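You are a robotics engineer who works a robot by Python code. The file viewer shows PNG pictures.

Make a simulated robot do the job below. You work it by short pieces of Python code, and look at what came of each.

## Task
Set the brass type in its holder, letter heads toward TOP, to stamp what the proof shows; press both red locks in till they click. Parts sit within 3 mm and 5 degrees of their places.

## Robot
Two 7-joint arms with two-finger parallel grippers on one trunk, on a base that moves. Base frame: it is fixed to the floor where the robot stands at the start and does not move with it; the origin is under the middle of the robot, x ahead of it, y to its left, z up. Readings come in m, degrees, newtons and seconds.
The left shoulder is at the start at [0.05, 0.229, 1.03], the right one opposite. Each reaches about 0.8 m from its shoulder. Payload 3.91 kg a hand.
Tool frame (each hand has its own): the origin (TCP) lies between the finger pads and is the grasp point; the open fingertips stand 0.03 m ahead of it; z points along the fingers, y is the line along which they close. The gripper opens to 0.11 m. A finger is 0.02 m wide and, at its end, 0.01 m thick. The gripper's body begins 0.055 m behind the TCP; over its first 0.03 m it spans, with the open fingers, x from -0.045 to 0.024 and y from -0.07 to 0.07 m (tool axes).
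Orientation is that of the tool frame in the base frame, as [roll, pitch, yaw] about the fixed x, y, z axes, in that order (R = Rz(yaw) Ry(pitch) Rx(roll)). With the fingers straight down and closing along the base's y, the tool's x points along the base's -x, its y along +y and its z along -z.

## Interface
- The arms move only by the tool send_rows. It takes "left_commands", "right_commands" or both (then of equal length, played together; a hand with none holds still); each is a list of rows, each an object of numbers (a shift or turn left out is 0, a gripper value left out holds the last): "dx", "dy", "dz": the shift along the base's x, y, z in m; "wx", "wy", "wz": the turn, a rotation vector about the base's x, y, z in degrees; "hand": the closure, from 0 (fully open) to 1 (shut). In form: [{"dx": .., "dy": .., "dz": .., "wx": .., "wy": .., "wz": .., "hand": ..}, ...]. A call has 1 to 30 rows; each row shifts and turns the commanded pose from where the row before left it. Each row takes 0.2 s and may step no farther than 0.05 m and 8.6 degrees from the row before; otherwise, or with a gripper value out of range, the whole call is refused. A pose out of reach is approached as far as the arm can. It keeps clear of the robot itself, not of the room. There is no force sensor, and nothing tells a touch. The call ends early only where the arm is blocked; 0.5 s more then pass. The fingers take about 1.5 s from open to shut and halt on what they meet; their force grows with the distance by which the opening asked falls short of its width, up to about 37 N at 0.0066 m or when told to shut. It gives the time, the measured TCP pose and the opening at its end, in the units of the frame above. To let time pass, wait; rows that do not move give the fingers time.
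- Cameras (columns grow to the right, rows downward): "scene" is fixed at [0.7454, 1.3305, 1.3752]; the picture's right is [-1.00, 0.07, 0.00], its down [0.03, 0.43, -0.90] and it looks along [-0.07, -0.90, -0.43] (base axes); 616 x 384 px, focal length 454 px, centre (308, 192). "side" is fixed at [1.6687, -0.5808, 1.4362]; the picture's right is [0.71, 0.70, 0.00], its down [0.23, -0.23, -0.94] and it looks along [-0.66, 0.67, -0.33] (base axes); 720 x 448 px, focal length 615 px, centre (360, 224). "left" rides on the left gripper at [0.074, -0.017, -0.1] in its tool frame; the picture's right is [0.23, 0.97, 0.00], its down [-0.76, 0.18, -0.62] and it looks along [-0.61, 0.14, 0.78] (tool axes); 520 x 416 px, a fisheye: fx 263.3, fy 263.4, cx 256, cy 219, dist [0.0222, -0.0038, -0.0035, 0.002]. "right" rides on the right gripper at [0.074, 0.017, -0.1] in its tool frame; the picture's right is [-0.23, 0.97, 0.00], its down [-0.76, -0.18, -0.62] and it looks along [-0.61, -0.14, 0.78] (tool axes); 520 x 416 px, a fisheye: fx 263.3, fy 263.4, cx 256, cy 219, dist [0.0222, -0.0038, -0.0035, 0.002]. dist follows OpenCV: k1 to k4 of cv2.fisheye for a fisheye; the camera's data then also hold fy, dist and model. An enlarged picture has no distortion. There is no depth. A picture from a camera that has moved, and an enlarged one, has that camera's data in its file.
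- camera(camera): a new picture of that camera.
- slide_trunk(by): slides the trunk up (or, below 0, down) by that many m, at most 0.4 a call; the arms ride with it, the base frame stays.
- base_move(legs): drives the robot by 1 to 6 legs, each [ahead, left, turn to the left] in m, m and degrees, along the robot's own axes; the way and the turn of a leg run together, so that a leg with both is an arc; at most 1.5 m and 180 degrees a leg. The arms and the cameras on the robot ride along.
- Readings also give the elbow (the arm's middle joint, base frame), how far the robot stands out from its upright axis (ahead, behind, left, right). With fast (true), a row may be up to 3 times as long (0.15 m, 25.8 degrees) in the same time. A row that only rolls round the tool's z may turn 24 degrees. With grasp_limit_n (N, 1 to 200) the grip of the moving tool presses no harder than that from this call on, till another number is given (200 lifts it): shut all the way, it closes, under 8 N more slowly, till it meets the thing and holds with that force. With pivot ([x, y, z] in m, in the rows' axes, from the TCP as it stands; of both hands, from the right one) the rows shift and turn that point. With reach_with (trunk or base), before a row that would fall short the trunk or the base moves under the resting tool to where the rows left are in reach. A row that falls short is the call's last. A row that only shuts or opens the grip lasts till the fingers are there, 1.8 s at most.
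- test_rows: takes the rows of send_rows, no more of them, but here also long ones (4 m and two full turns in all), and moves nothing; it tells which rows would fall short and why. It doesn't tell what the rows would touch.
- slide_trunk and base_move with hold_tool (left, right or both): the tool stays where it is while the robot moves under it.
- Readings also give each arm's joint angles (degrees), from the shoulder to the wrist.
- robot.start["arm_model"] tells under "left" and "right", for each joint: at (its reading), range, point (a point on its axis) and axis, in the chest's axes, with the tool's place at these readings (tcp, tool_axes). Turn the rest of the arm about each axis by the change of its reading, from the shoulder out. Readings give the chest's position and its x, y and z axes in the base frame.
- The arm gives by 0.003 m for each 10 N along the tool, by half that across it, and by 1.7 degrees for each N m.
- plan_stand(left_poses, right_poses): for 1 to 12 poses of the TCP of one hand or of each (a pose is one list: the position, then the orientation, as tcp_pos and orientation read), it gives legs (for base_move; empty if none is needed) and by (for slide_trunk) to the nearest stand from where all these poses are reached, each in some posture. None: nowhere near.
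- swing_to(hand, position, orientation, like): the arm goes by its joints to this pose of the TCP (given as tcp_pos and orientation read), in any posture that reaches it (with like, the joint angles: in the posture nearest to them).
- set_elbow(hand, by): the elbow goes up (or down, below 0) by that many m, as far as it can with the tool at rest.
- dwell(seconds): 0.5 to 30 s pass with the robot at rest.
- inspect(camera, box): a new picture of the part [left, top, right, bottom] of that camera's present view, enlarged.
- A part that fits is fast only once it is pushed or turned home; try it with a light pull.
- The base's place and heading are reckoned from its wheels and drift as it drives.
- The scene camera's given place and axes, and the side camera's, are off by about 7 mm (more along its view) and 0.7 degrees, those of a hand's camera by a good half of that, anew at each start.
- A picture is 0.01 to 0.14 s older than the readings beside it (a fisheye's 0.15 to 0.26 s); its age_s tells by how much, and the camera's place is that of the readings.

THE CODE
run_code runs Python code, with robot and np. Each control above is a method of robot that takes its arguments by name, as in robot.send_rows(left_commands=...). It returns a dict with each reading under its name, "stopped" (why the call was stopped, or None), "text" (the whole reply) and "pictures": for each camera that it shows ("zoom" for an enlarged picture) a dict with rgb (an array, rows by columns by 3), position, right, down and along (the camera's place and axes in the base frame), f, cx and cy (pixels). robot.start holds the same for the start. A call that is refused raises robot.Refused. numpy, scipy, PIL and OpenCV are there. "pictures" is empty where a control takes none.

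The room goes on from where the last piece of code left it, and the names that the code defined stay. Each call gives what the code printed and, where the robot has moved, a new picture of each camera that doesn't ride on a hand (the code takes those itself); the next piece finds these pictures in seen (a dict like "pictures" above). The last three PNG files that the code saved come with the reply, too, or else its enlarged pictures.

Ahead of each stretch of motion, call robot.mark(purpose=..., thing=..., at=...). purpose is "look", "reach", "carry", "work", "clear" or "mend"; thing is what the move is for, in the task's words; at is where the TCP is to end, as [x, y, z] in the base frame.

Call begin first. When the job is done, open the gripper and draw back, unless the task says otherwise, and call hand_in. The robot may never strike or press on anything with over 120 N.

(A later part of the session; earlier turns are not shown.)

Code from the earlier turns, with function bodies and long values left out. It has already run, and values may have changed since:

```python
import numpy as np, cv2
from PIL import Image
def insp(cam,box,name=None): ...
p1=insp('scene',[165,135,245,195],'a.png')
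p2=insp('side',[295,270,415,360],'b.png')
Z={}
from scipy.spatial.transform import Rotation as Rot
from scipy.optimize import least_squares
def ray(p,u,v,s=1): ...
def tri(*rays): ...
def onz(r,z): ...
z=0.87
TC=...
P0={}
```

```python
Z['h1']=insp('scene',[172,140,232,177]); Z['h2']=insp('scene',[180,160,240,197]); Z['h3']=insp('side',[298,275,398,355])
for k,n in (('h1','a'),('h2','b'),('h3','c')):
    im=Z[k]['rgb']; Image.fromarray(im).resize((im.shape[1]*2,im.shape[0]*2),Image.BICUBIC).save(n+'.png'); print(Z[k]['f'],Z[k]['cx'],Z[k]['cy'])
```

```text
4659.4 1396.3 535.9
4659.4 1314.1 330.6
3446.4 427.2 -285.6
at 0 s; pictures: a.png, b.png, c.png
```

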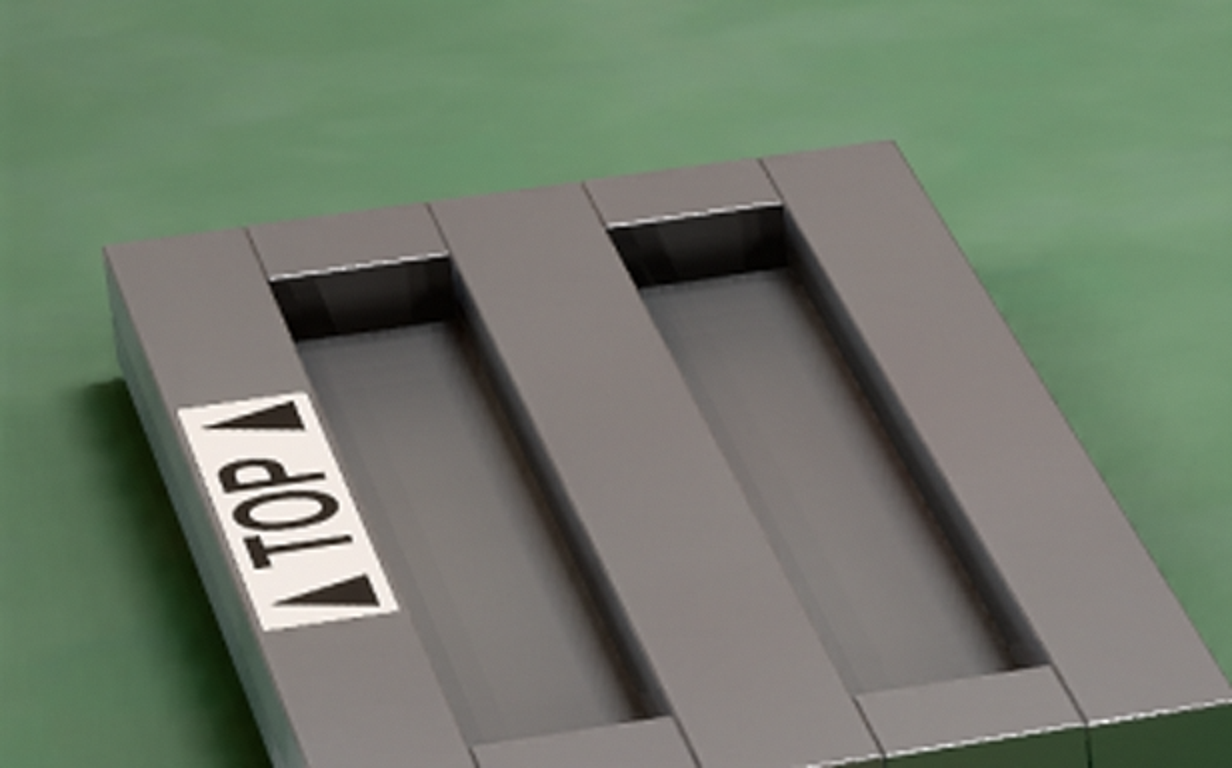

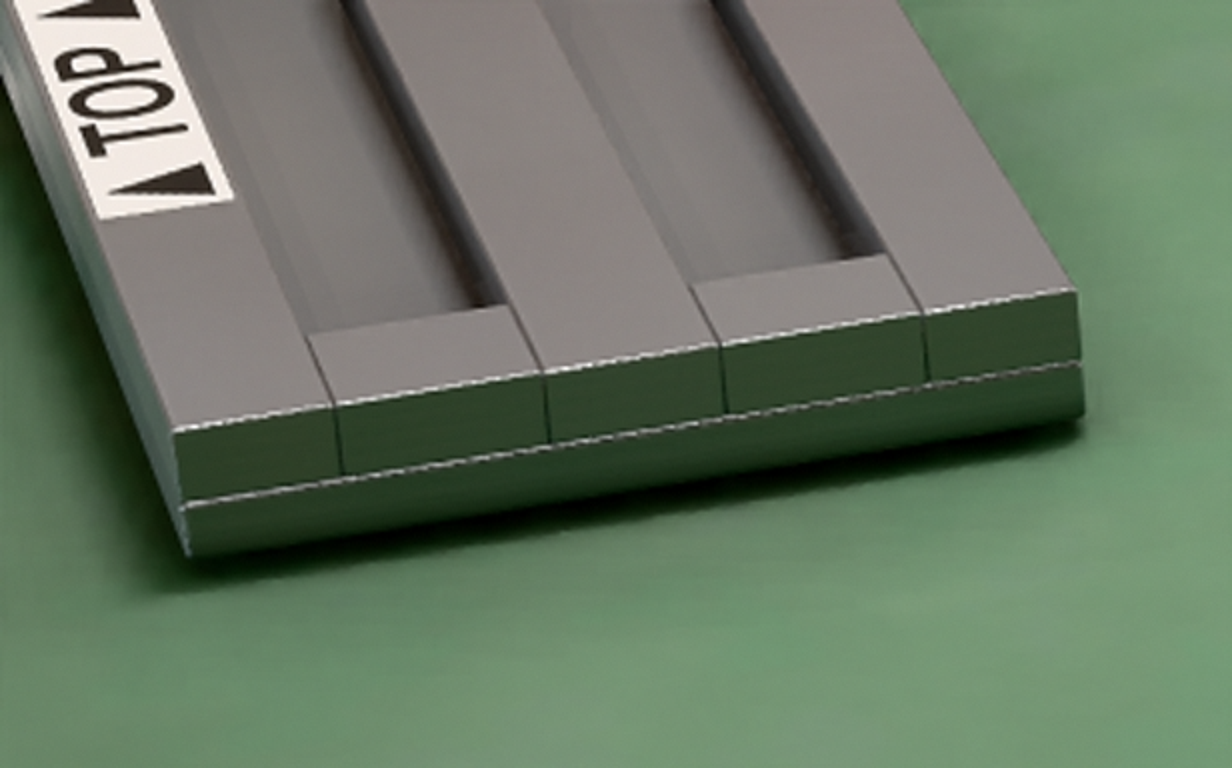

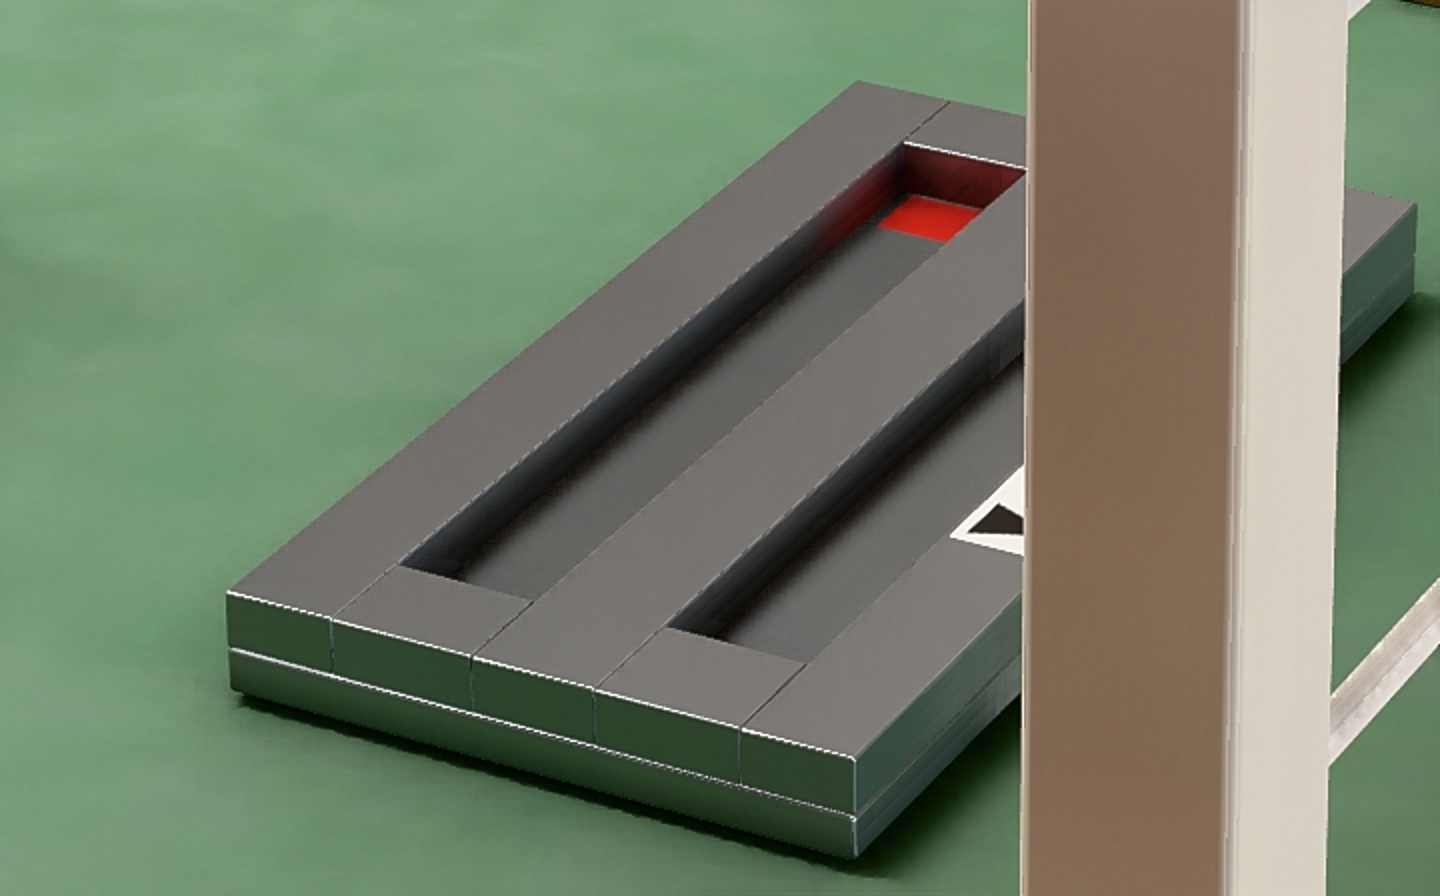

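```python
Z['b1']=insp('scene',[400,0,616,300]); Z['b2']=insp('left',[20,0,300,100]); Z['b3']=insp('side',[0,0,420,260])
for k,n in (('b1','a'),('b2','b'),('b3','c')):
    im=Z[k]['rgb']; Image.fromarray(im).resize((im.shape[1]*2,im.shape[0]*2),Image.BICUBIC).save(n+'.png'); print({a:b for a,b in Z[k].items() if a!='rgb'})
```

```text
{'position': array([0.7454, 1.3305, 1.3752]), 'right': array([-0.9972,  0.0744,  0.    ]), 'down': array([ 0.032 ,  0.4287, -0.9029]), 'along': array([-0.0672, -0.9004, -0.4299]), 'f': 580.9, 'cx': 221.8, 'cy': 245.8, 'age_s': 0.105}
{'position': array([0.2042, 0.3752, 1.2001]), 'right': array([-0.2274,  0.9739, -0.0002]), 'down': array([0.7612, 0.1779, 0.6237]), 'along': array([ 0.6074,  0.1417, -0.7816]), 'f': 220.1, 'cx': 471.6, 'cy': 471.6, 'age_s': 0.236}
{'position': array([ 1.6687, -0.5808,  1.4362]), 'right': array([0.7097, 0.7045, 0.    ]), 'down': array([ 0.2328, -0.2345, -0.9438]), 'along': array([-0.6649,  0.6699, -0.3304]), 'f': 1055.0, 'cx': 617.1, 'cy': 384.0, 'age_s': 0.101}
at 0 s; pictures: a.png, b.png, c.png
```

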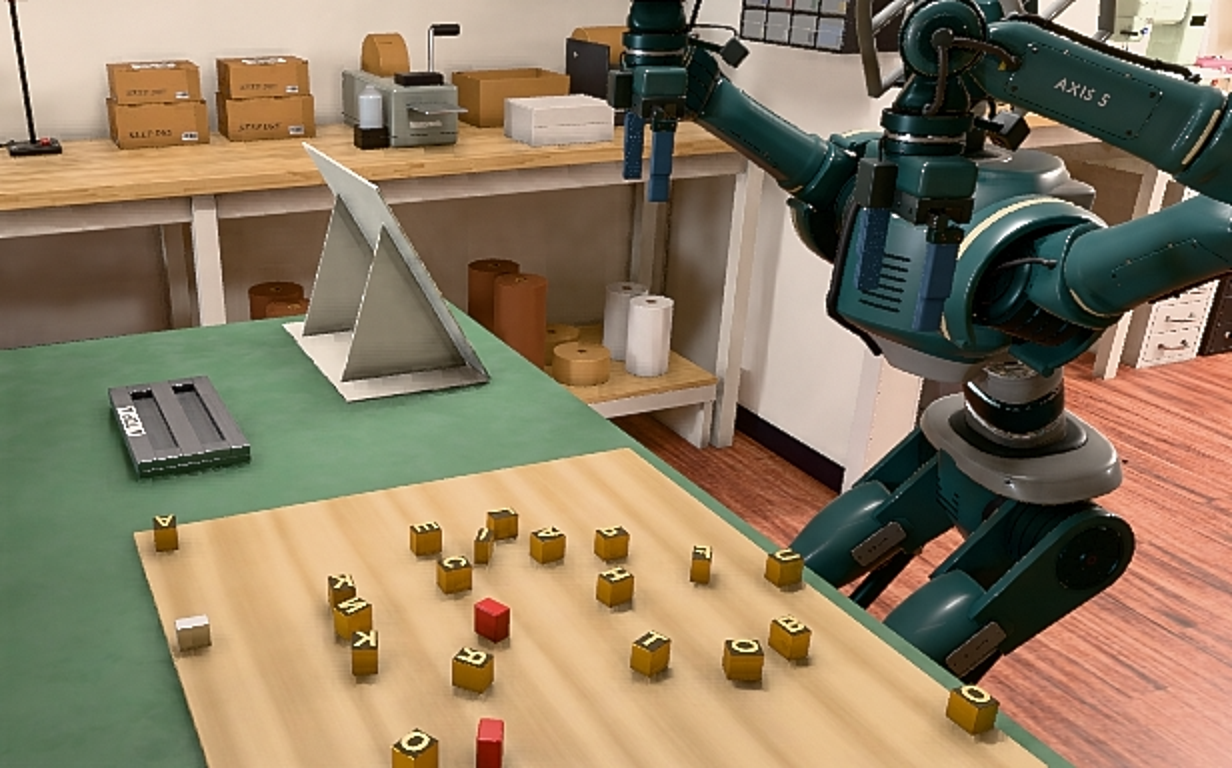

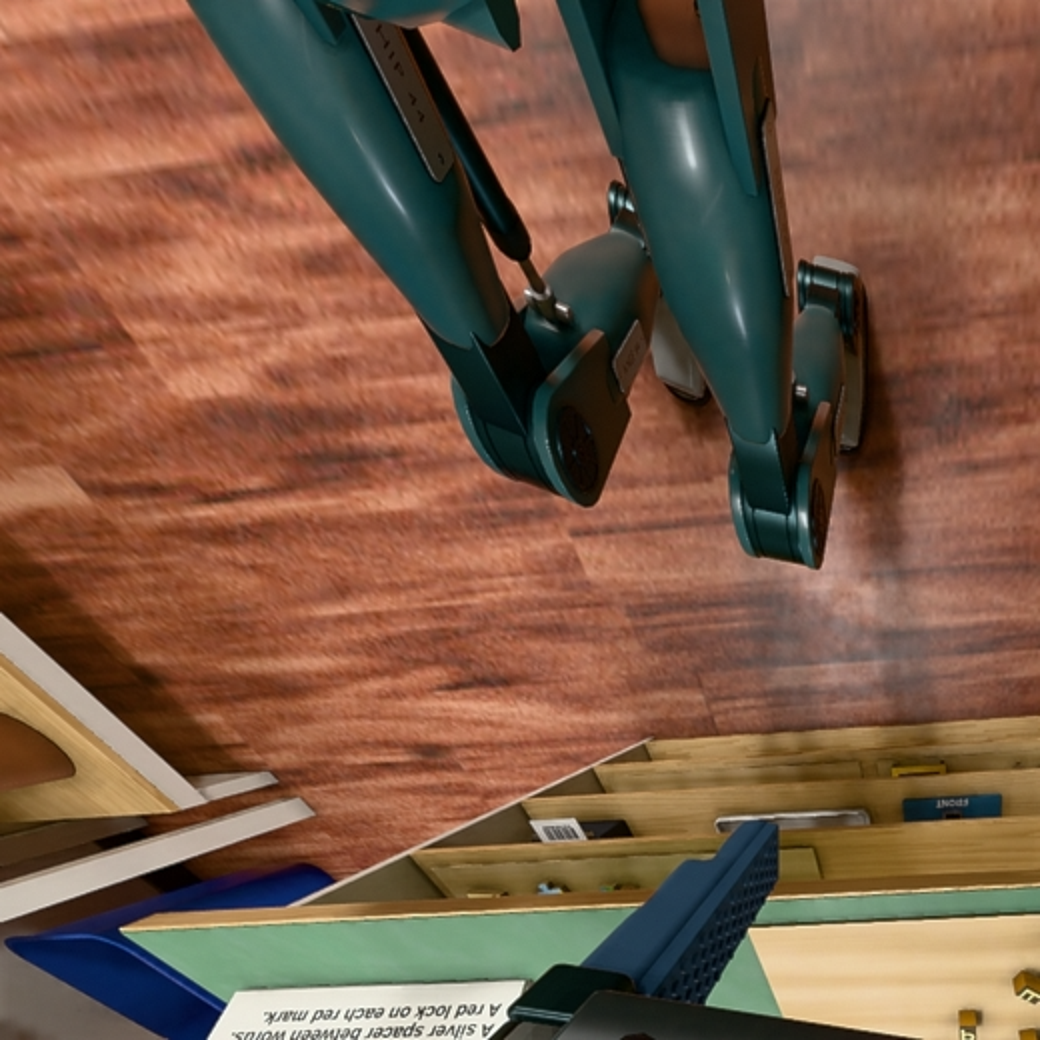

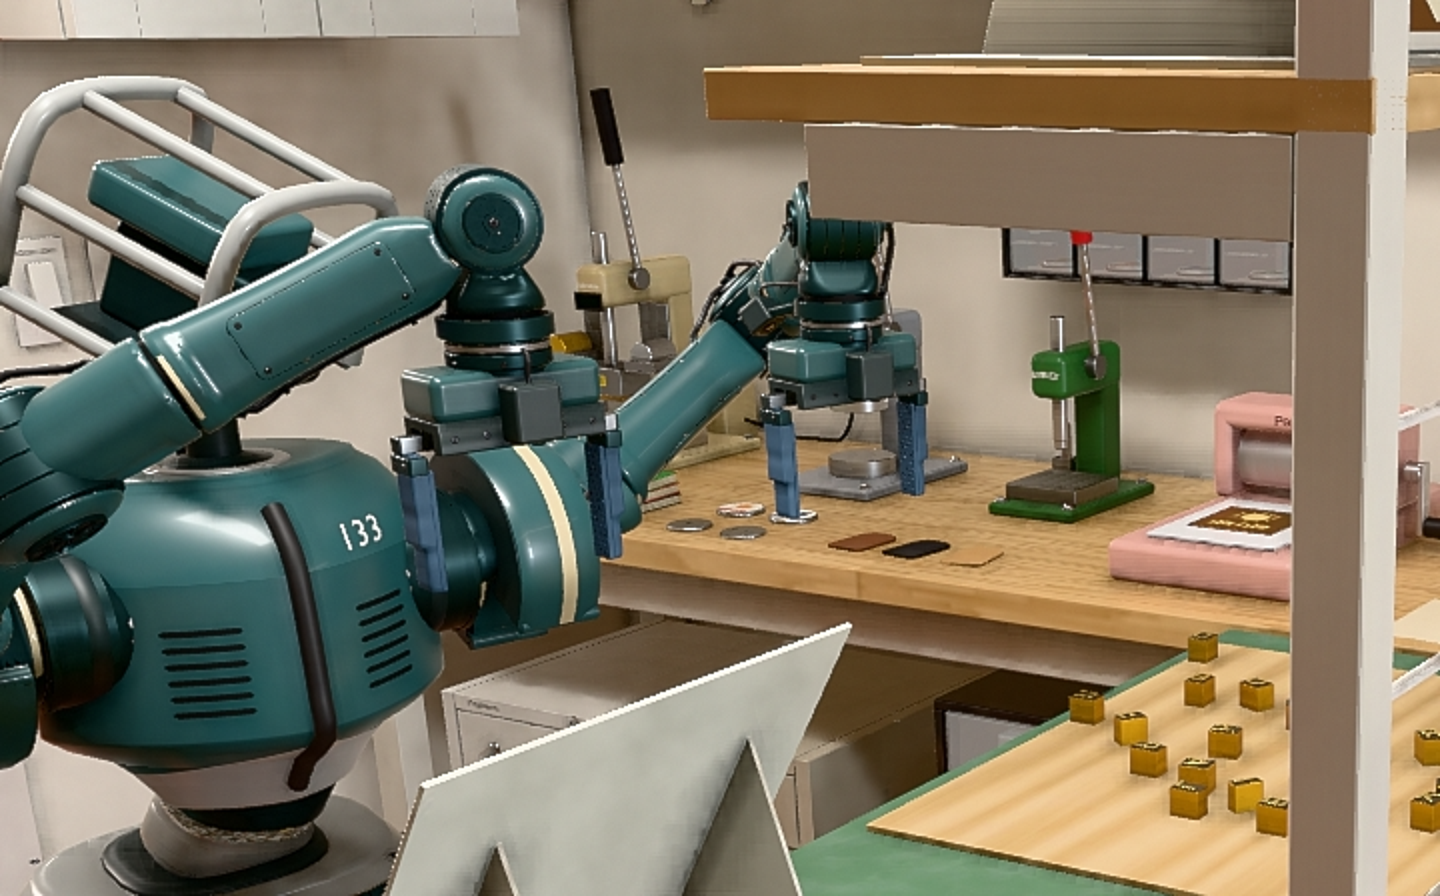

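```python
def proj(p,X,corr=None):
    X=np.atleast_2d(X); R=np.array([p['right'],p['down'],p['along']]); o=np.array(p['position'])
    if corr is not None:
        R=R@Rot.from_rotvec(corr[3:6]).as_matrix().T; o=o+corr[:3]
    c=(X-o)@R.T
    return np.stack([p['f']*c[:,0]/c[:,2]+p['cx'],p['f']*c[:,1]/c[:,2]+p['cy']],1)
def Rz(a): return Rot.from_euler('z',a,degrees=True).as_matrix()
# holder model in own frame: a along depth (u), b along slot (v), origin at centre of the top face
names=['hx','hy','hz','hth','W','Lh','sw','si','l1a','l1b','l2a','l2b','dep','tot','bx','by','bz','bth','bW','bL']
x0=dict(hx=0.9475,hy=0.146,hz=0.911,hth=17.5,W=0.0565,Lh=0.11,sw=0.0365,si=0.012,l1a=-0.09,l1b=0.09,l2a=-0.09,l2b=0.09,dep=0.01,tot=0.018,bx=0.9529,by=0.3878,bz=0.894,bth=17.,bW=0.5,bL=0.55)
HO=[('h1',(103,247),'W,-Lh,0'),('h1',(246,227),'sw,-Lh,0'),('h1',(427,202),'si,-Lh,0'),('h1',(583,182),'-si,-Lh,0'),('h1',(759,158),'-sw,-Lh,0'),('h1',(894,140),'-W,-Lh,0'),
('h1',(270,279),'sw,l1a,0'),('h1',(451,254),'si,l1a,0'),('h1',(607,227),'-si,l2a,0'),('h1',(785,203),'-sw,l2a,0'),
('h2',(173,430),'W,Lh,0'),('h2',(334,404),'sw,Lh,0'),('h2',(542,372),'si,Lh,0'),('h2',(719,344),'-si,Lh,0'),('h2',(922,313),'-sw,Lh,0'),('h2',(1076,289),'-W,Lh,0'),
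('h2',(308,335),'sw,l1b,0'),('h2',(509,304),'si,l1b,0'),('h2',(692,285),'-si,l2b,0'),('h2',(888,254),'-sw,l2b,0'),
('h2',(180,508),'W,Lh,-dep'),('h2',(1081,362),'-W,Lh,-dep'),('h2',(187,558),'W,Lh,-tot'),('h2',(1085,415),'-W,Lh,-tot'),
('h3',(226,592),'-W,-Lh,0'),('h3',(331,618),'-sw,-Lh,0'),('h3',(471,655),'-si,-Lh,0'),('h3',(594,688),'si,-Lh,0'),('h3',(741,727),'sw,-Lh,0'),('h3',(856,758),'W,-Lh,0'),
('h3',(398,566),'-sw,l2a,0'),('h3',(533,600),'-si,l2a,0'),('h3',(667,627),'si,l1a,0'),('h3',(805,663),'sw,l1a,0'),
('h3',(858,80),'-W,Lh,0'),('h3',(950,101),'-sw,Lh,0'),('h3',(904,142),'-sw,l2b,0'),('h3',(1418,203),'W,Lh,0'),('h3',(228,648),'-W,-Lh,-dep'),('h3',(855,816),'W,-Lh,-dep'),('h3',(231,690),'-W,-Lh,-tot'),('h3',(855,859),'W,-Lh,-tot')]
BO=[('s5',(286,195),'0,0,0'),('d2',(580,815),'0,0,0'),('s6',(1096,577),'-bW,bL,0'),('d2',(1102,272),'0,bL,0'),('b1',(629,448),'-bW,0,0'),('b3',(867,827),'-bW,0,0')]
# free points seen by both
FP=[[('s2',(813,275)),('d1',(507,331))],[('s2',(766,240)),('d1',(471,351))],[('s6',(654,228)),('d1',(861,140))],[('s2',(778,473)),('d1',(849,292))],[('s2',(616,542)),('d1',(1041,308))],
[('s1',(464,117)),('d1',(832,671))],[('s1',(957,199)),('d1',(688,528))],[('s1',(966,403)),('d1',(969,467))],[('s5',(364,130)),('d2',(549,698))],[('s3',(263,120)),('d2',(387,470))]]
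Rt=Rot.from_euler('xyz',[180,0,180],degrees=True).as_matrix()
rt=np.array([0.4143,0.0409,1.1322]); lt=np.array([0.2779,0.3925,1.1003])
FT=[('d3',(226,629),rt+[0.01,-0.06,-0.03]),('d3',(638,551),rt+[0.01,0.06,-0.03]),('d3',(1053,459),lt+[0.01,-0.06,-0.03]),('d3',(1346,404),lt+[0.01,0.06,-0.03]),
('b1',(659,202),rt+[0,0.065,-0.03]),('b1',(631,180),rt+[0,-0.055,-0.03]),('b1',(926,331),lt+[0,0.065,-0.03])]
def camof(k): return 0 if abs(Z[k]['position'][0]-0.7454)<1e-3 else 1
def res(x,show=False):
    d=dict(zip(names,x[12:12+len(names)])); C=[x[:6],x[6:12]]; r=[]
    def add(k,uv,X,w=1):
        e=(proj(Z[k],X,C[camof(k)])[0]-np.array(uv)/2)/Z[k]['f']*3000*w; r.extend(e)
        if show and np.abs(e).max()>1.2: print(k,uv,e)
    for k,uv,s in HO: add(k,uv,np.array([d['hx'],d['hy'],d['hz']])+Rz(d['hth'])@np.array(eval(s,{},d)))
    for k,uv,s in BO: add(k,uv,np.array([d['bx'],d['by'],d['bz']])+Rz(d['bth'])@np.array(eval(s,{},d)),0.4 if k[0]=='b' else 1)
    fp=x[12+len(names):-1].reshape(-1,2)
    for X,o in zip(fp,FP):
        for k,uv in o: add(k,uv,np.r_[X,x[-1]])
    for k,uv,X in FT: add(k,uv,X,0.25)
    for c in C: r.extend(c[:3]/0.005); r.extend(c[3:]/0.008)
    return np.array(r)
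xi=np.r_[np.zeros(12),[x0[n] for n in names],np.array([onz(ray(Z[o[0][0]],*o[0][1],2),0.915)[:2] for o in FP]).ravel(),0.915]
s=least_squares(res,xi,loss='soft_l1',x_scale='jac'); res(s.x,True)
CC=[s.x[:6],s.x[6:12]]; HM=dict(zip(names,s.x[12:])); print(CC,{k:round(v,4) for k,v in HM.items()},s.x[-1])
```

```text
d2 (549, 698) [1.4956 2.7886]
s3 (263, 120) [ 0.2257 -2.2553]
d2 (387, 470) [ 1.5284 -2.0685]
b1 (631, 180) [ 1.2731 -0.5037]
[array([-0.0003,  0.002 , -0.0012,  0.0134, -0.0046, -0.0079]), array([-0.001 ,  0.0016, -0.0033, -0.0022,  0.0004, -0.0038])] {'hx': np.float64(0.9385), 'hy': np.float64(0.1597), 'hz': np.float64(0.8978), 'hth': np.float64(17.0687), 'W': np.float64(0.0561), 'Lh': np.float64(0.108), 'sw': np.float64(0.0363), 'si': np.float64(0.0111), 'l1a': np.float64(-0.0861), 'l1b': np.float64(0.0859), 'l2a': np.float64(-0.0885), 'l2b': np.float64(0.0886), 'dep': np.float64(0.0102), 'tot': np.float64(0.0175), 'bx': np.float64(0.9469), 'by': np.float64(0.4005), 'bz': np.float64(0.8836), 'bth': np.float64(16.6954), 'bW': np.float64(0.502), 'bL': np.float64(0.5415)} 0.9059978488561793
at 0 s; pictures: none, as the robot has not moved
```

```python
def corrected(p,c):
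    q=dict(p); M=Rot.from_rotvec(c[3:6]).as_matrix()
    for a in ('right','down','along'): q[a]=M@np.array(p[a])
    q['position']=np.array(p['position'])+c[:3]; return q
ZC={k:corrected(p,CC[camof(k)]) for k,p in Z.items() if k!='b2'}
TH=16.8
def toT(X): return Rz(-TH)@np.asarray(X,float)
def fromT(X): return Rz(TH)@np.asarray(X,float)
for n,(k,c) in TC.items():
    h=0.0245 if 'lock' in n else 0.02 if 'sp' in n else 0.022
    X=np.array([onz(ray(ZC[k],u,v,2),0.884+h) for u,v in c])
    e1=(X[1]-X[0]+X[2]-X[3])/2; e2=(X[2]-X[1]+X[3]-X[0])/2
    if np.linalg.norm(e1)<np.linalg.norm(e2): e1,e2=e2,e1
    P0[n]=dict(c=X.mean(0),th=np.degrees(np.arctan2(e1[1],e1[0])),d=np.linalg.norm(e1),w=np.linalg.norm(e2),h=h)
    print(n,toT(X.mean(0)),'%.1f d %.1f w %.1f'%(P0[n]['th']-TH,P0[n]['d']*1e3,P0[n]['w']*1e3))
print('holder',toT([HM['hx'],HM['hy'],HM['hz']]))
print('proof top +y',toT(tri(ray(ZC['b1'],378,188,2),ray(ZC['b3'],851,624,2))[0]))
print('proof top -y',toT(tri(ray(ZC['b1'],303,142,2),ray(ZC['b3'],424,782,2))[0]))
print('proof foot',toT(onz(ray(ZC['b1'],491,381,2),0.881)),toT(onz(ray(ZC['b1'],348,400,2),0.881)))
print('table near +y',toT(tri(ray(ZC['S'],591,326),ray(ZC['d1'],942,102,2))[0]))
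for n,(u,v) in {'tablecorner near -y':(36,349),'fence foot':(420,426),'fence far':(562,216),'bench edge':(200,165),'bench edge2':(290,178)}.items(): print(n,toT(onz(ray(ZC['D'],u,v),0.88)))
# shelf: on plane v = post v
for n,(u,v) in {'shelf front bottom':(708,120),'bracket front bottom':(812,218),'bracket back bottom':(1292,240)}.items():
    o,d=ray(ZC['b3'],u,v,2); o=toT(o); d=toT(d); print(n,[o+d*(vv-o[1])/d[1] for vv in (-0.45,-0.5)])
def pose(u,v,z,yawT): return list(fromT([u,v,z]))+[180,0,yawT+TH]
for hand in ('left_poses','right_poses'):
    for ps in ([pose(0.97,-0.2,0.93,90),pose(0.97,-0.04,0.93,90)],[pose(0.97,-0.2,0.93,90),pose(0.97,-0.04,0.93,90),pose(0.6,0.48,0.93,90)]):
        try: print(hand,robot.plan_stand(**{hand:ps})['text'])
        except Exception as e: print(e)
```

```text
E [0.7917 0.2366 0.906 ] -179.4 d 24.1 w 16.3
C [0.7919 0.3029 0.906 ] -180.9 d 23.5 w 18.6
I [0.7506 0.2675 0.906 ] 56.3 d 24.4 w 11.8
L [0.7195 0.2366 0.906 ] -179.2 d 23.9 w 15.3
A1 [0.6999 0.2861 0.906 ] -171.8 d 23.5 w 18.0
P [0.6472 0.3029 0.906 ] -180.8 d 23.6 w 16.8
H [0.68  0.368 0.906] -168.1 d 23.9 w 17.1
lock1 [0.7913 0.3775 0.9085] 113.1 d 22.8 w 15.6
F [0.5962 0.3621 0.906 ] 53.5 d 24.8 w 15.5
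U [0.5365 0.3926 0.906 ] -178.0 d 23.2 w 17.5
T [0.7022 0.4601 0.906 ] -157.0 d 23.6 w 17.0
O1 [0.6447 0.4916 0.906 ] 157.3 d 24.1 w 19.1
B [0.5961 0.4802 0.906 ] 92.9 d 23.8 w 17.8
K1 [0.8855 0.2974 0.906 ] 83.4 d 23.8 w 18.4
N [0.8878 0.3347 0.906 ] -158.5 d 23.6 w 16.4
K2 [0.8939 0.3814 0.906 ] 72.2 d 24.1 w 18.7
R [0.8296 0.4312 0.906 ] 130.8 d 23.4 w 18.1
O2 [0.9006 0.5055 0.906 ] -151.9 d 23.6 w 19.0
lock2 [0.8518 0.5133 0.9085] 61.8 d 23.0 w 15.8
sp1 [0.9306 0.5833 0.904 ] -185.7 d 23.4 w 12.3
Y [0.8405 0.6312 0.906 ] 79.8 d 23.5 w 18.3
A2 [0.998  0.1428 0.906 ] 83.4 d 23.6 w 19.0
sp2 [1.0051 0.3075 0.904 ] -182.9 d 23.4 w 12.6
O3 [0.5352 0.5976 0.906 ] 92.0 d 23.5 w 19.1
holder [ 0.9446 -0.1183  0.8978]
proof top +y [ 0.7063 -0.1264  1.1178]
proof top -y [ 0.7051 -0.4288  1.1191]
proof foot [ 0.5718 -0.126   0.881 ] [ 0.7477 -0.1316  0.881 ]
table near +y [0.4971 0.7208 0.8775]
tablecorner near -y [ 0.5028 -0.476   0.88  ]
fence foot [ 1.1673 -0.3613  0.88  ]
fence far [1.1669 0.6767 0.88  ]
bench edge [-0.1442  0.6671  0.88  ]
bench edge2 [0.2587 0.6665 0.88  ]
shelf front bottom [array([ 0.9157, -0.45  ,  1.4029]), array([ 0.9595, -0.5   ,  1.4054])]
bracket front bottom [array([ 0.9579, -0.45  ,  1.3717]), array([ 0.9981, -0.5   ,  1.377 ])]
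bracket back bottom [array([ 1.1398, -0.45  ,  1.372 ]), array([ 1.1645, -0.5   ,  1.3772])]
left_poses legs: [[0.225, 0.0, 0.0], [0.0, 0.0, -60.0]]
by: 0.1
left_poses legs: [[0.225, 0.0, 0.0], [0.0, 0.0, -60.0]]
by: 0.1
right_poses legs: [[0.225, 0.0, 0.0], [0.0, 0.0, 90.0]]
by: 0.1
right_poses legs: None
by: None
at 0 s; pictures: scene, side
```

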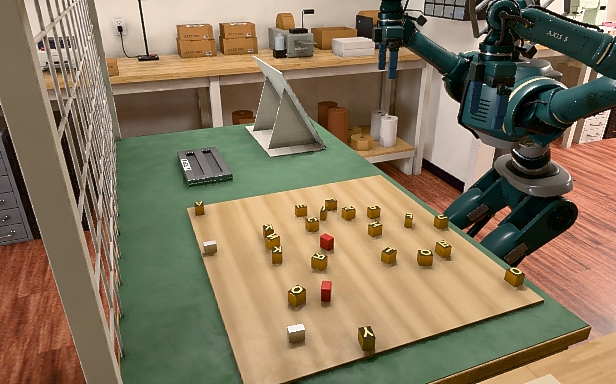

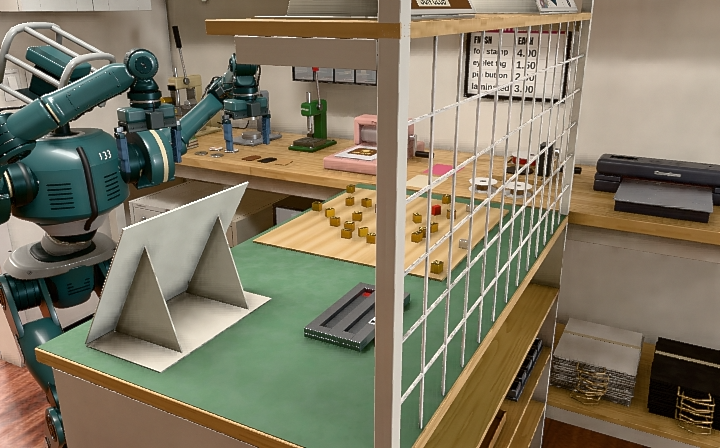

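```python
AM=robot.start['arm_model']
def fk(hand,q):
    m=AM[hand]; R=np.eye(3); t=np.zeros(3); pts=[]
    for i in range(7):
        a=np.array(m['axis'][i]); a=a/np.linalg.norm(a); p=np.array(m['point'][i])
        pts.append(R@p+t)
        Ri=Rot.from_rotvec(a*np.radians(q[i]-m['at'][i])).as_matrix()
        t=R@(p-Ri@p)+t; R=R@Ri
    return R@np.array(m['tcp'])+t, R@np.array(m['tool_axes']).T, np.array(pts)
for hand in ('left','right'):
    for q4 in (2,10,20,30,40):
        q=list(AM[hand]['at']); q[3]=q4; p,R,pts=fk(hand,q); print(hand,q4,np.linalg.norm(pts[5]-pts[1]))
def ik(hand,pos,R,q0,wq=0.002,margin=4):
    rg=np.array(AM[hand]['range']); lo=rg[:,0]+margin; hi=rg[:,1]-margin
    def f(q):
        p,Rr,pts=fk(hand,q); return np.r_[(p-pos)*1000,np.degrees(Rot.from_matrix(Rr@R.T).as_rotvec())*3,(q-q0)*wq]
    s=least_squares(f,np.clip(q0,lo+.01,hi-.01),bounds=(lo,hi)); return s.x,np.linalg.norm(s.fun[:6])
def toolR(yaw): return Rot.from_euler('xyz',[180,0,yaw],degrees=True).as_matrix()
def path(hand,c,phi,zs,seq,q0):
    q=np.array(q0,float); 
    def loc(u,v,z,yaw): return Rz(-phi)@np.array([u-c[0],v-c[1],z-zs]),toolR(yaw-phi)
    p,R,_=fk(hand,q); p=Rz(phi)@p+[c[0],c[1],zs]; cur=np.r_[p,180+phi]
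    for name,t in seq:
        t=np.array(t,float); worst=0
        for s_ in np.linspace(0,1,9)[1:]:
            q,e=ik(hand,*loc(*(cur+(t-cur)*s_)),q); worst=max(worst,e)
        cur=t; el=Rz(phi)@fk(hand,q)[2][3]+[c[0],c[1],zs]
        print(name,np.round(q),'err %.1f worst %.1f'%(e,worst),el)
print('left'); path('left',(0.21,-0.03),-62,1.15,[('B',(0.596,0.48,0.93,180)),('h',(0.968,-0.195,0.93,90)),('O3',(0.535,0.598,0.93,180)),('h',(0.968,-0.175,0.93,90))],AM['left']['at'])
print('right'); path('right',(0.21,0.08),72,1.15,[('B',(0.596,0.48,0.93,180)),('h',(0.968,-0.195,0.93,90)),('O3',(0.535,0.598,0.93,180)),('h',(0.968,-0.175,0.93,90))],AM['right']['at'])
```

```text
left 2 0.6106822372566914
left 10 0.6112402509880162
left 20 0.6077522709775387
left 30 0.5996401872907088
left 40 0.5869657898115187
right 2 0.6106974997798778
right 10 0.6112506599909058
right 20 0.6077565484110479
right 30 0.5996383049866041
right 40 0.5869577667026201
left
B [  43.  143. -141.   82.  160.  -46.  -52.] err 29.2 worst 112.1 [0.5265 0.2815 1.3134]
h [-62. 137.  -0.  49. 159. -62. -58.] err 5.9 worst 21.4 [ 0.7215 -0.0505  1.2381]
O3 [  91.  143. -143.    6.  141.  -91.  -77.] err 25.7 worst 29.5 [0.4962 0.3375 1.1306]
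h [-62. 135.  -2.  49. 160. -64. -60.] err 0.0 worst 29.3 [ 0.7238 -0.044   1.2368]
right
B [ 90.  47. -96.  92. -90.  84. -63.] err 0.0 worst 0.0 [0.7159 0.2058 1.1493]
h [ 94. 119. -97.  43. -88.  86. -94.] err 0.0 worst 0.0 [ 0.6707 -0.1546  1.1395]
O3 [ 89.  21. -94.  59. -89.  86. -69.] err 0.0 worst 0.0 [0.6217 0.311  1.1427]
h [ 93. 119. -97.  48. -88.  86. -90.] err 0.0 worst 0.0 [ 0.6686 -0.1569  1.1415]
at 0 s; pictures: none, as the robot has not moved
```

```python
def endof(legs):
    x=np.zeros(2);h=0
    for a,l,t in legs:
        x=x+Rz(h)[:2,:2]@[a,l]; h+=t
    return toT([*x,0])[:2],h-TH
for u in (0.98,1.0,1.02,1.04,1.06):
  for v in (-0.1,0.05,0.2):
    r=robot.plan_stand(right_poses=[pose(u,v,0.93,90)])
    print(u,v,r.get('legs'),r.get('by'),endof(r['legs']) if r.get('legs') else None)
L0=robot.start['pictures']['left']; R0=robot.start['pictures']['right']
for u,v in [(697,187),(215,231)]: print('floor corner',toT(onz(ray(L0,u,v,2),0.0)))
for u,v in [(400,243),(838,37)]: print('floor corner',toT(onz(ray(R0,u,v,2),0.0)))
print('top edge',toT(onz(ray(L0,600,370,2),0.88)),toT(onz(ray(L0,600,352,2),0.85)))
print('cabinet',toT(onz(ray(L0,745,157,2),0.0)),toT(onz(ray(L0,750,0,2),0.0)))
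```

```text
0.98 -0.1 [[0.225, 0.0, 0.0], [0.0, 0.0, 90.0]] 0.1 (array([ 0.2154, -0.065 ]), 73.2)
0.98 0.05 [[0.225, 0.0, 0.0], [0.0, 0.0, 90.0]] 0.1 (array([ 0.2154, -0.065 ]), 73.2)
0.98 0.2 [[0.15, 0.225, 0.0], [0.0, 0.0, 90.0]] 0.1 (array([0.2086, 0.172 ]), 73.2)
1.0 -0.1 [[0.225, 0.0, 0.0], [0.0, 0.0, 90.0]] 0.1 (array([ 0.2154, -0.065 ]), 73.2)
1.0 0.05 [[0.225, 0.0, 0.0], [0.0, 0.0, 90.0]] 0.1 (array([ 0.2154, -0.065 ]), 73.2)
1.0 0.2 [[0.15, 0.225, 0.0], [0.0, 0.0, 90.0]] 0.1 (array([0.2086, 0.172 ]), 73.2)
1.02 -0.1 [[0.225, 0.0, 0.0], [0.0, 0.0, 90.0]] 0.1 (array([ 0.2154, -0.065 ]), 73.2)
1.02 0.05 None None None
1.02 0.2 [[0.15, 0.225, 0.0], [0.0, 0.0, 90.0]] 0.1 (array([0.2086, 0.172 ]), 73.2)
1.04 -0.1 None None None
1.04 0.05 None None None
1.04 0.2 None None None
1.06 -0.1 None None None
1.06 0.05 None None None
1.06 0.2 None None None
floor corner [0.5504 0.7103 0.    ]
floor corner [ 0.549  -0.4629  0.    ]
floor corner [ 0.5367 -0.4667  0.    ]
floor corner [0.538  0.7205 0.    ]
top edge [0.5009 0.3505 0.88  ] [0.5031 0.3548 0.85  ]
cabinet [0.4711 0.8248 0.    ] [0.0989 0.822  0.    ]
at 0 s; pictures: scene, side
```

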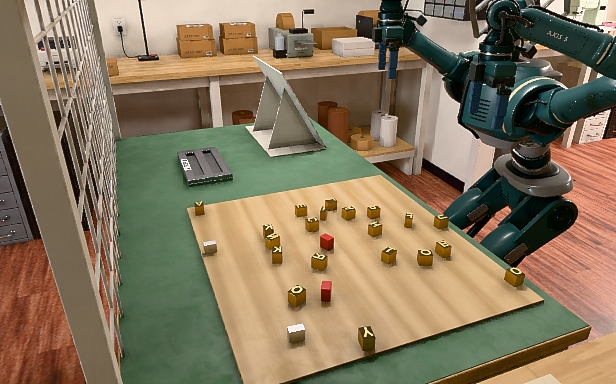

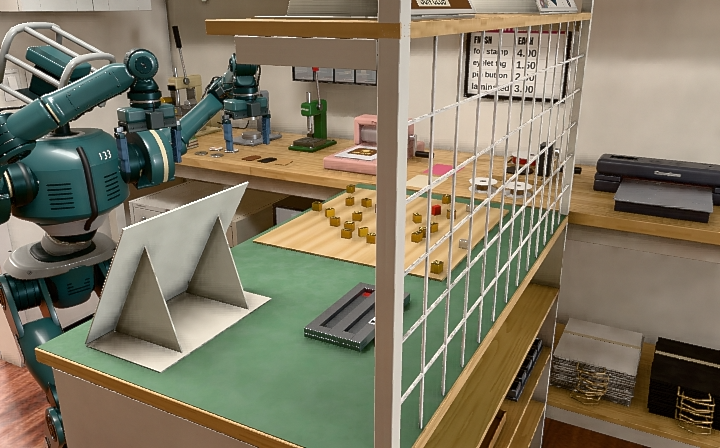

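```python
robot.mark(purpose='reach',thing='brass type B',at=list(map(float,fromT([0.357,0.482,1.133]))))
r=robot.slide_trunk(by=0.22,hold_tool='right'); print(r['text'])
def arcleg(d,th):
    t=np.radians(th); k=1 if abs(t)<1e-6 else (t/2)/np.sin(t/2)
    v=Rz(-th/2)[:2,:2]@d*k; return [float(v[0]),float(v[1]),float(th)]
leg=arcleg(fromT([0.216,0.09,0])[:2],65+TH); print(leg)
if r['stopped'] is None:
    r=robot.base_move(legs=[leg]); print(r['text']); print(toT([*r['robot x, y, heading'][:2],0]))
```

```text
clock: 3.7
left_tcp_pos: [0.2765, 0.3922, 1.3206]
left_orientation: [-180.0, 0.0, 180.0]
left_opening: 0.1099
left_joint angles: [19.3, 119.4, 12.9, 110.0, 129.9, -108.4, 25.0]
left_elbow: [0.015, 0.4959, 1.4051]
right_tcp_pos: [0.4139, 0.0406, 1.1321]
right_orientation: [180.0, 0.0, -179.9]
right_opening: 0.1099
right_joint angles: [98.8, 8.1, -87.2, 90.1, -81.3, 94.0, -97.5]
right_elbow: [0.3568, -0.2527, 1.2992]
trunk travel left (down, up): [-0.47, 0.033]
robot x, y, heading: [0.0, 0.0008, -0.0]
stands out: [0.46, 0.295, 0.569, 0.305]
chest position: [-0.0001, -0.0003, 1.2499]
chest axes: [[1.0, 0.0, 0.0], [0.0, 1.0, 0.0], [0.0, 0.0, 1.0]]
[0.25503641127157284, -0.006589880275400822, 81.8]
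clock: 7.8
left_tcp_pos: [-0.1731, 0.4729, 1.3214]
left_orientation: [179.9, 0.0, -97.3]
left_opening: 0.1099
left_joint angles: [19.2, 119.4, 13.0, 109.9, 129.9, -108.5, 25.0]
left_elbow: [-0.3139, 0.2295, 1.405]
right_tcp_pos: [0.1939, 0.5641, 1.133]
right_orientation: [180.0, -0.1, -97.3]
right_opening: 0.1099
right_joint angles: [98.9, 8.1, -87.1, 90.1, -81.2, 94.1, -97.5]
right_elbow: [0.4782, 0.4641, 1.2984]
trunk travel left (down, up): [-0.469, 0.034]
robot x, y, heading: [0.1833, 0.1447, 82.8]
stands out: [0.459, 0.295, 0.569, 0.305]
chest position: [0.1798, 0.1469, 1.2487]
chest axes: [[0.1274, 0.9918, 0.0002], [-0.9918, 0.1274, 0.0001], [0.0, -0.0003, 1.0]]
cut short: leg 1
[0.2173 0.0855 0.    ]
at 8 s; pictures: scene, side
```

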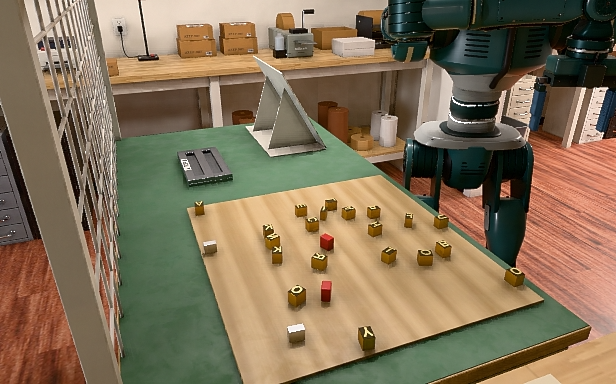

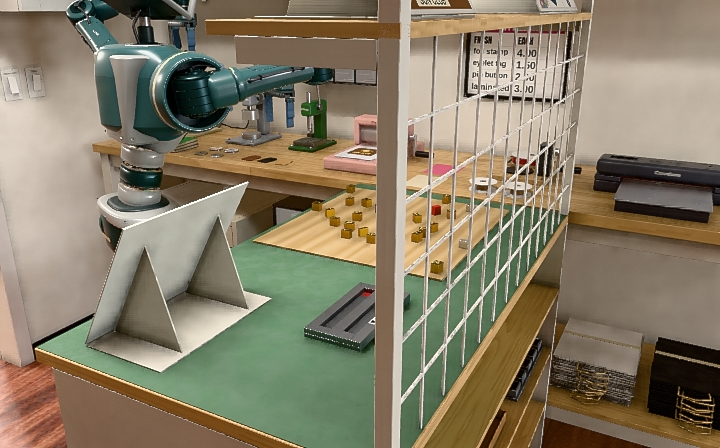

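```python
print(r['stopped'],[k for k in r.keys()]); print(r.get('cut short'))
ST=r
c=robot.camera(camera='right'); R1=c['pictures']['right']; Image.fromarray(R1['rgb']).resize((1040,832)).save('a.png'); print({a:b for a,b in R1.items() if a!='rgb'})
c=robot.camera(camera='left'); L1=c['pictures']['left']; Image.fromarray(L1['rgb']).resize((1040,832)).save('b.png')
Z['f1']=insp('scene',[500,50,616,150]); Image.fromarray(Z['f1']['rgb']).resize((1232,768)).save('c.png')
```

```text
None ['stopped', 'text', 'clock', 'left_tcp_pos', 'left_orientation', 'left_opening', 'left_joint angles', 'left_elbow', 'right_tcp_pos', 'right_orientation', 'right_opening', 'right_joint angles', 'right_elbow', 'trunk travel left (down, up)', 'robot x, y, heading', 'stands out', 'chest position', 'chest axes', 'cut short', 'pictures']
leg 1
{'position': array([0.1648, 0.4943, 1.2327]), 'right': array([-0.9369,  0.3496, -0.0003]), 'down': array([0.2729, 0.732 , 0.6242]), 'along': array([ 0.2184,  0.5848, -0.7813]), 'f': 263.3, 'cx': 256.0, 'cy': 219.0, 'fy': 263.4, 'dist': array([ 0.0222, -0.0038, -0.0035,  0.002 ]), 'model': 'fisheye', 'age_s': 0.183}
at 8 s; pictures: a.png, b.png, c.png
```

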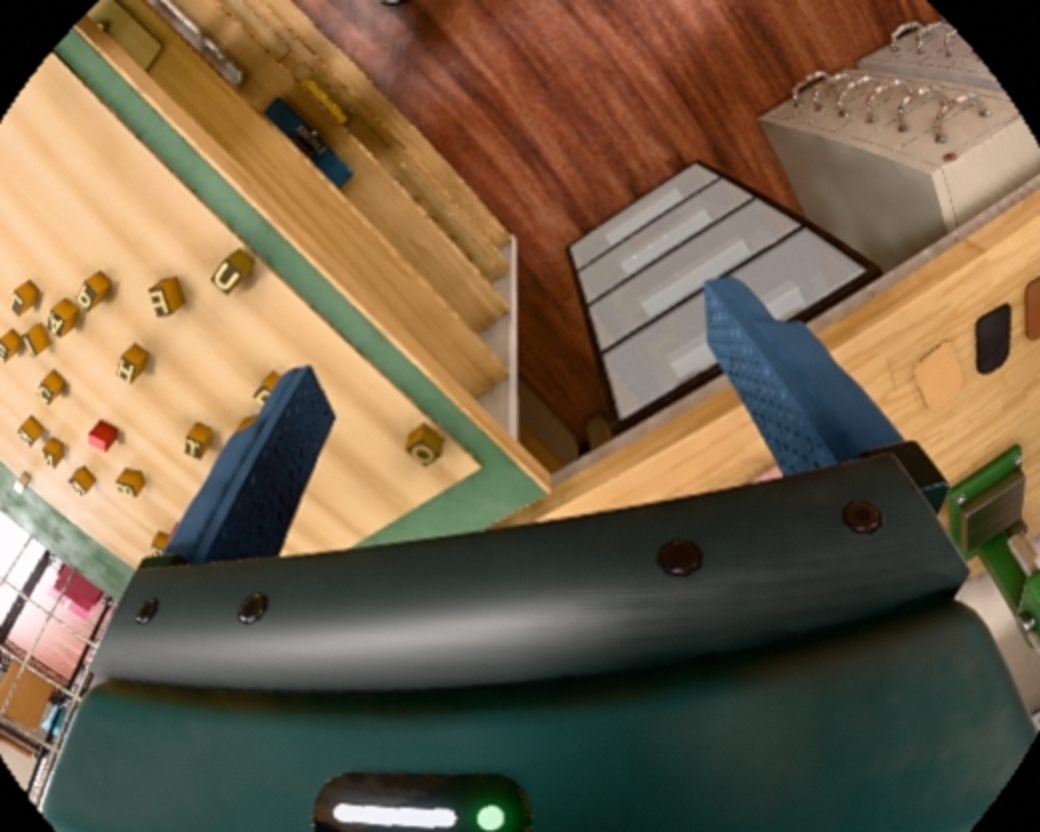

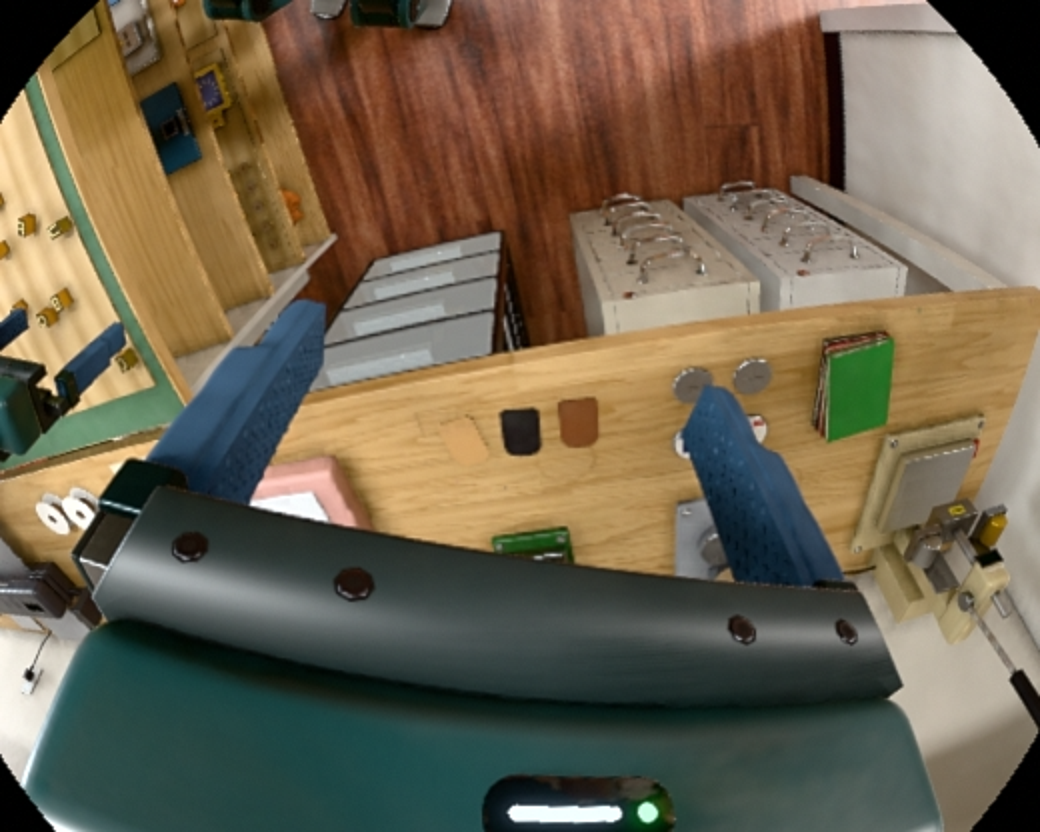

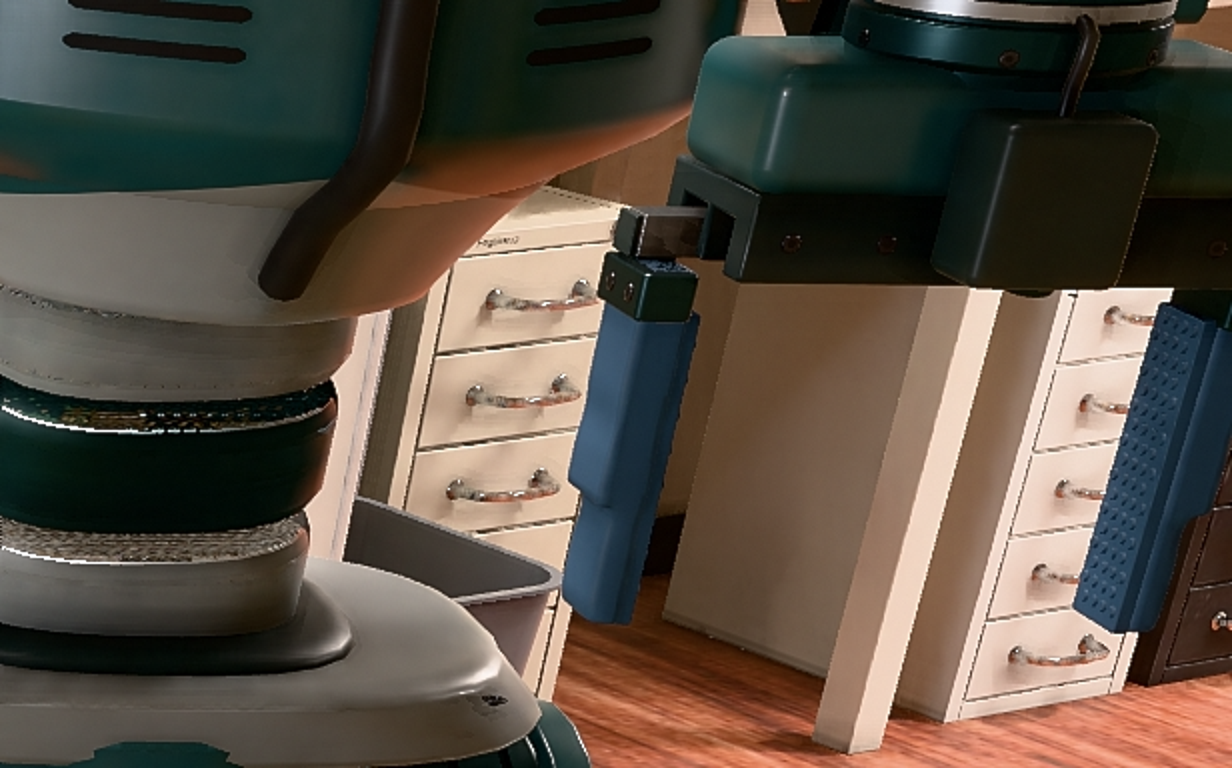

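```python
def Reul(o): return Rot.from_euler('xyz',o,degrees=True).as_matrix()
def fishproj(p,X):
    X=np.atleast_2d(X); R=np.array([p['right'],p['down'],p['along']]); c=(X-np.array(p['position']))@R.T
    rr=np.hypot(c[:,0],c[:,1])+1e-12; th=np.arctan2(rr,c[:,2]); k=p['dist']; td=th*(1+k[0]*th**2+k[1]*th**4+k[2]*th**6+k[3]*th**8)
    return np.stack([p['f']*td*c[:,0]/rr+p['cx'],p['fy']*td*c[:,1]/rr+p['cy']],1)
cr=robot.inspect(camera='right',box=[40,110,250,270]); print(cr.keys()); zz=cr['pictures']['zoom']; print({a:b for a,b in zz.items() if a!='rgb'})
Image.fromarray(zz['rgb']).resize((1040,1040)).save('a.png')
Rtool=Reul(ST['right_orientation']); print(Rtool.T@(zz['position']-np.array(ST['right_tcp_pos'])), (Rtool.T@np.array([zz['right'],zz['down'],zz['along']]).T).T)
S0=robot.start; Rtool=Reul(S0['right_orientation']); print(Rtool.T@(R0['position']-np.array(S0['right_tcp_pos'])), (Rtool.T@np.array([R0['right'],R0['down'],R0['along']]).T).T)
for n,(u,v) in {'O3':(424,450),'U':(230,274),'H':(129,368),'T':(196,443),'R':(128,486)}.items():
    print(n,toT(onz(ray(R1,u,v,2),0.907)),toT(P0[n]['c']))
print(toT(onz(ray(R1,481,467,2),0.884)),toT(np.array([HM['bx'],HM['by'],0])+Rz(HM['bth'])@[-HM['bW'],HM['bL'],0]))
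```

```text
dict_keys(['stopped', 'text', '1.77 times; it has an f, cx and cy of its own', 'pictures'])
{'position': array([0.1648, 0.4943, 1.2327]), 'right': array([-0.9369,  0.3496, -0.0003]), 'down': array([0.2729, 0.732 , 0.6242]), 'along': array([ 0.2184,  0.5848, -0.7813]), 'f': 466.3, 'cx': 530.5, 'cy': 334.8, 'age_s': 0.183}
[ 0.0731  0.02   -0.0996] [[-0.2277  0.9737 -0.0001]
 [-0.7597 -0.1777 -0.6255]
 [-0.6092 -0.1423  0.7802]]
[ 0.0751  0.0183 -0.0992] [[-0.2284  0.9735 -0.0002]
 [-0.7607 -0.1786 -0.6241]
 [-0.6076 -0.1424  0.7814]]
O3 [0.5228 0.5992 0.907 ] [0.5352 0.5976 0.906 ]
U [0.5268 0.3952 0.907 ] [0.5365 0.3926 0.906 ]
H [0.6718 0.3744 0.907 ] [0.68  0.368 0.906]
T [0.6887 0.4647 0.907 ] [0.7022 0.4601 0.906 ]
R [0.819  0.4395 0.907 ] [0.8296 0.4312 0.906 ]
[0.5113 0.6568 0.884 ] [0.5213 0.6521 0.    ]
at 8 s; pictures: a.png
```

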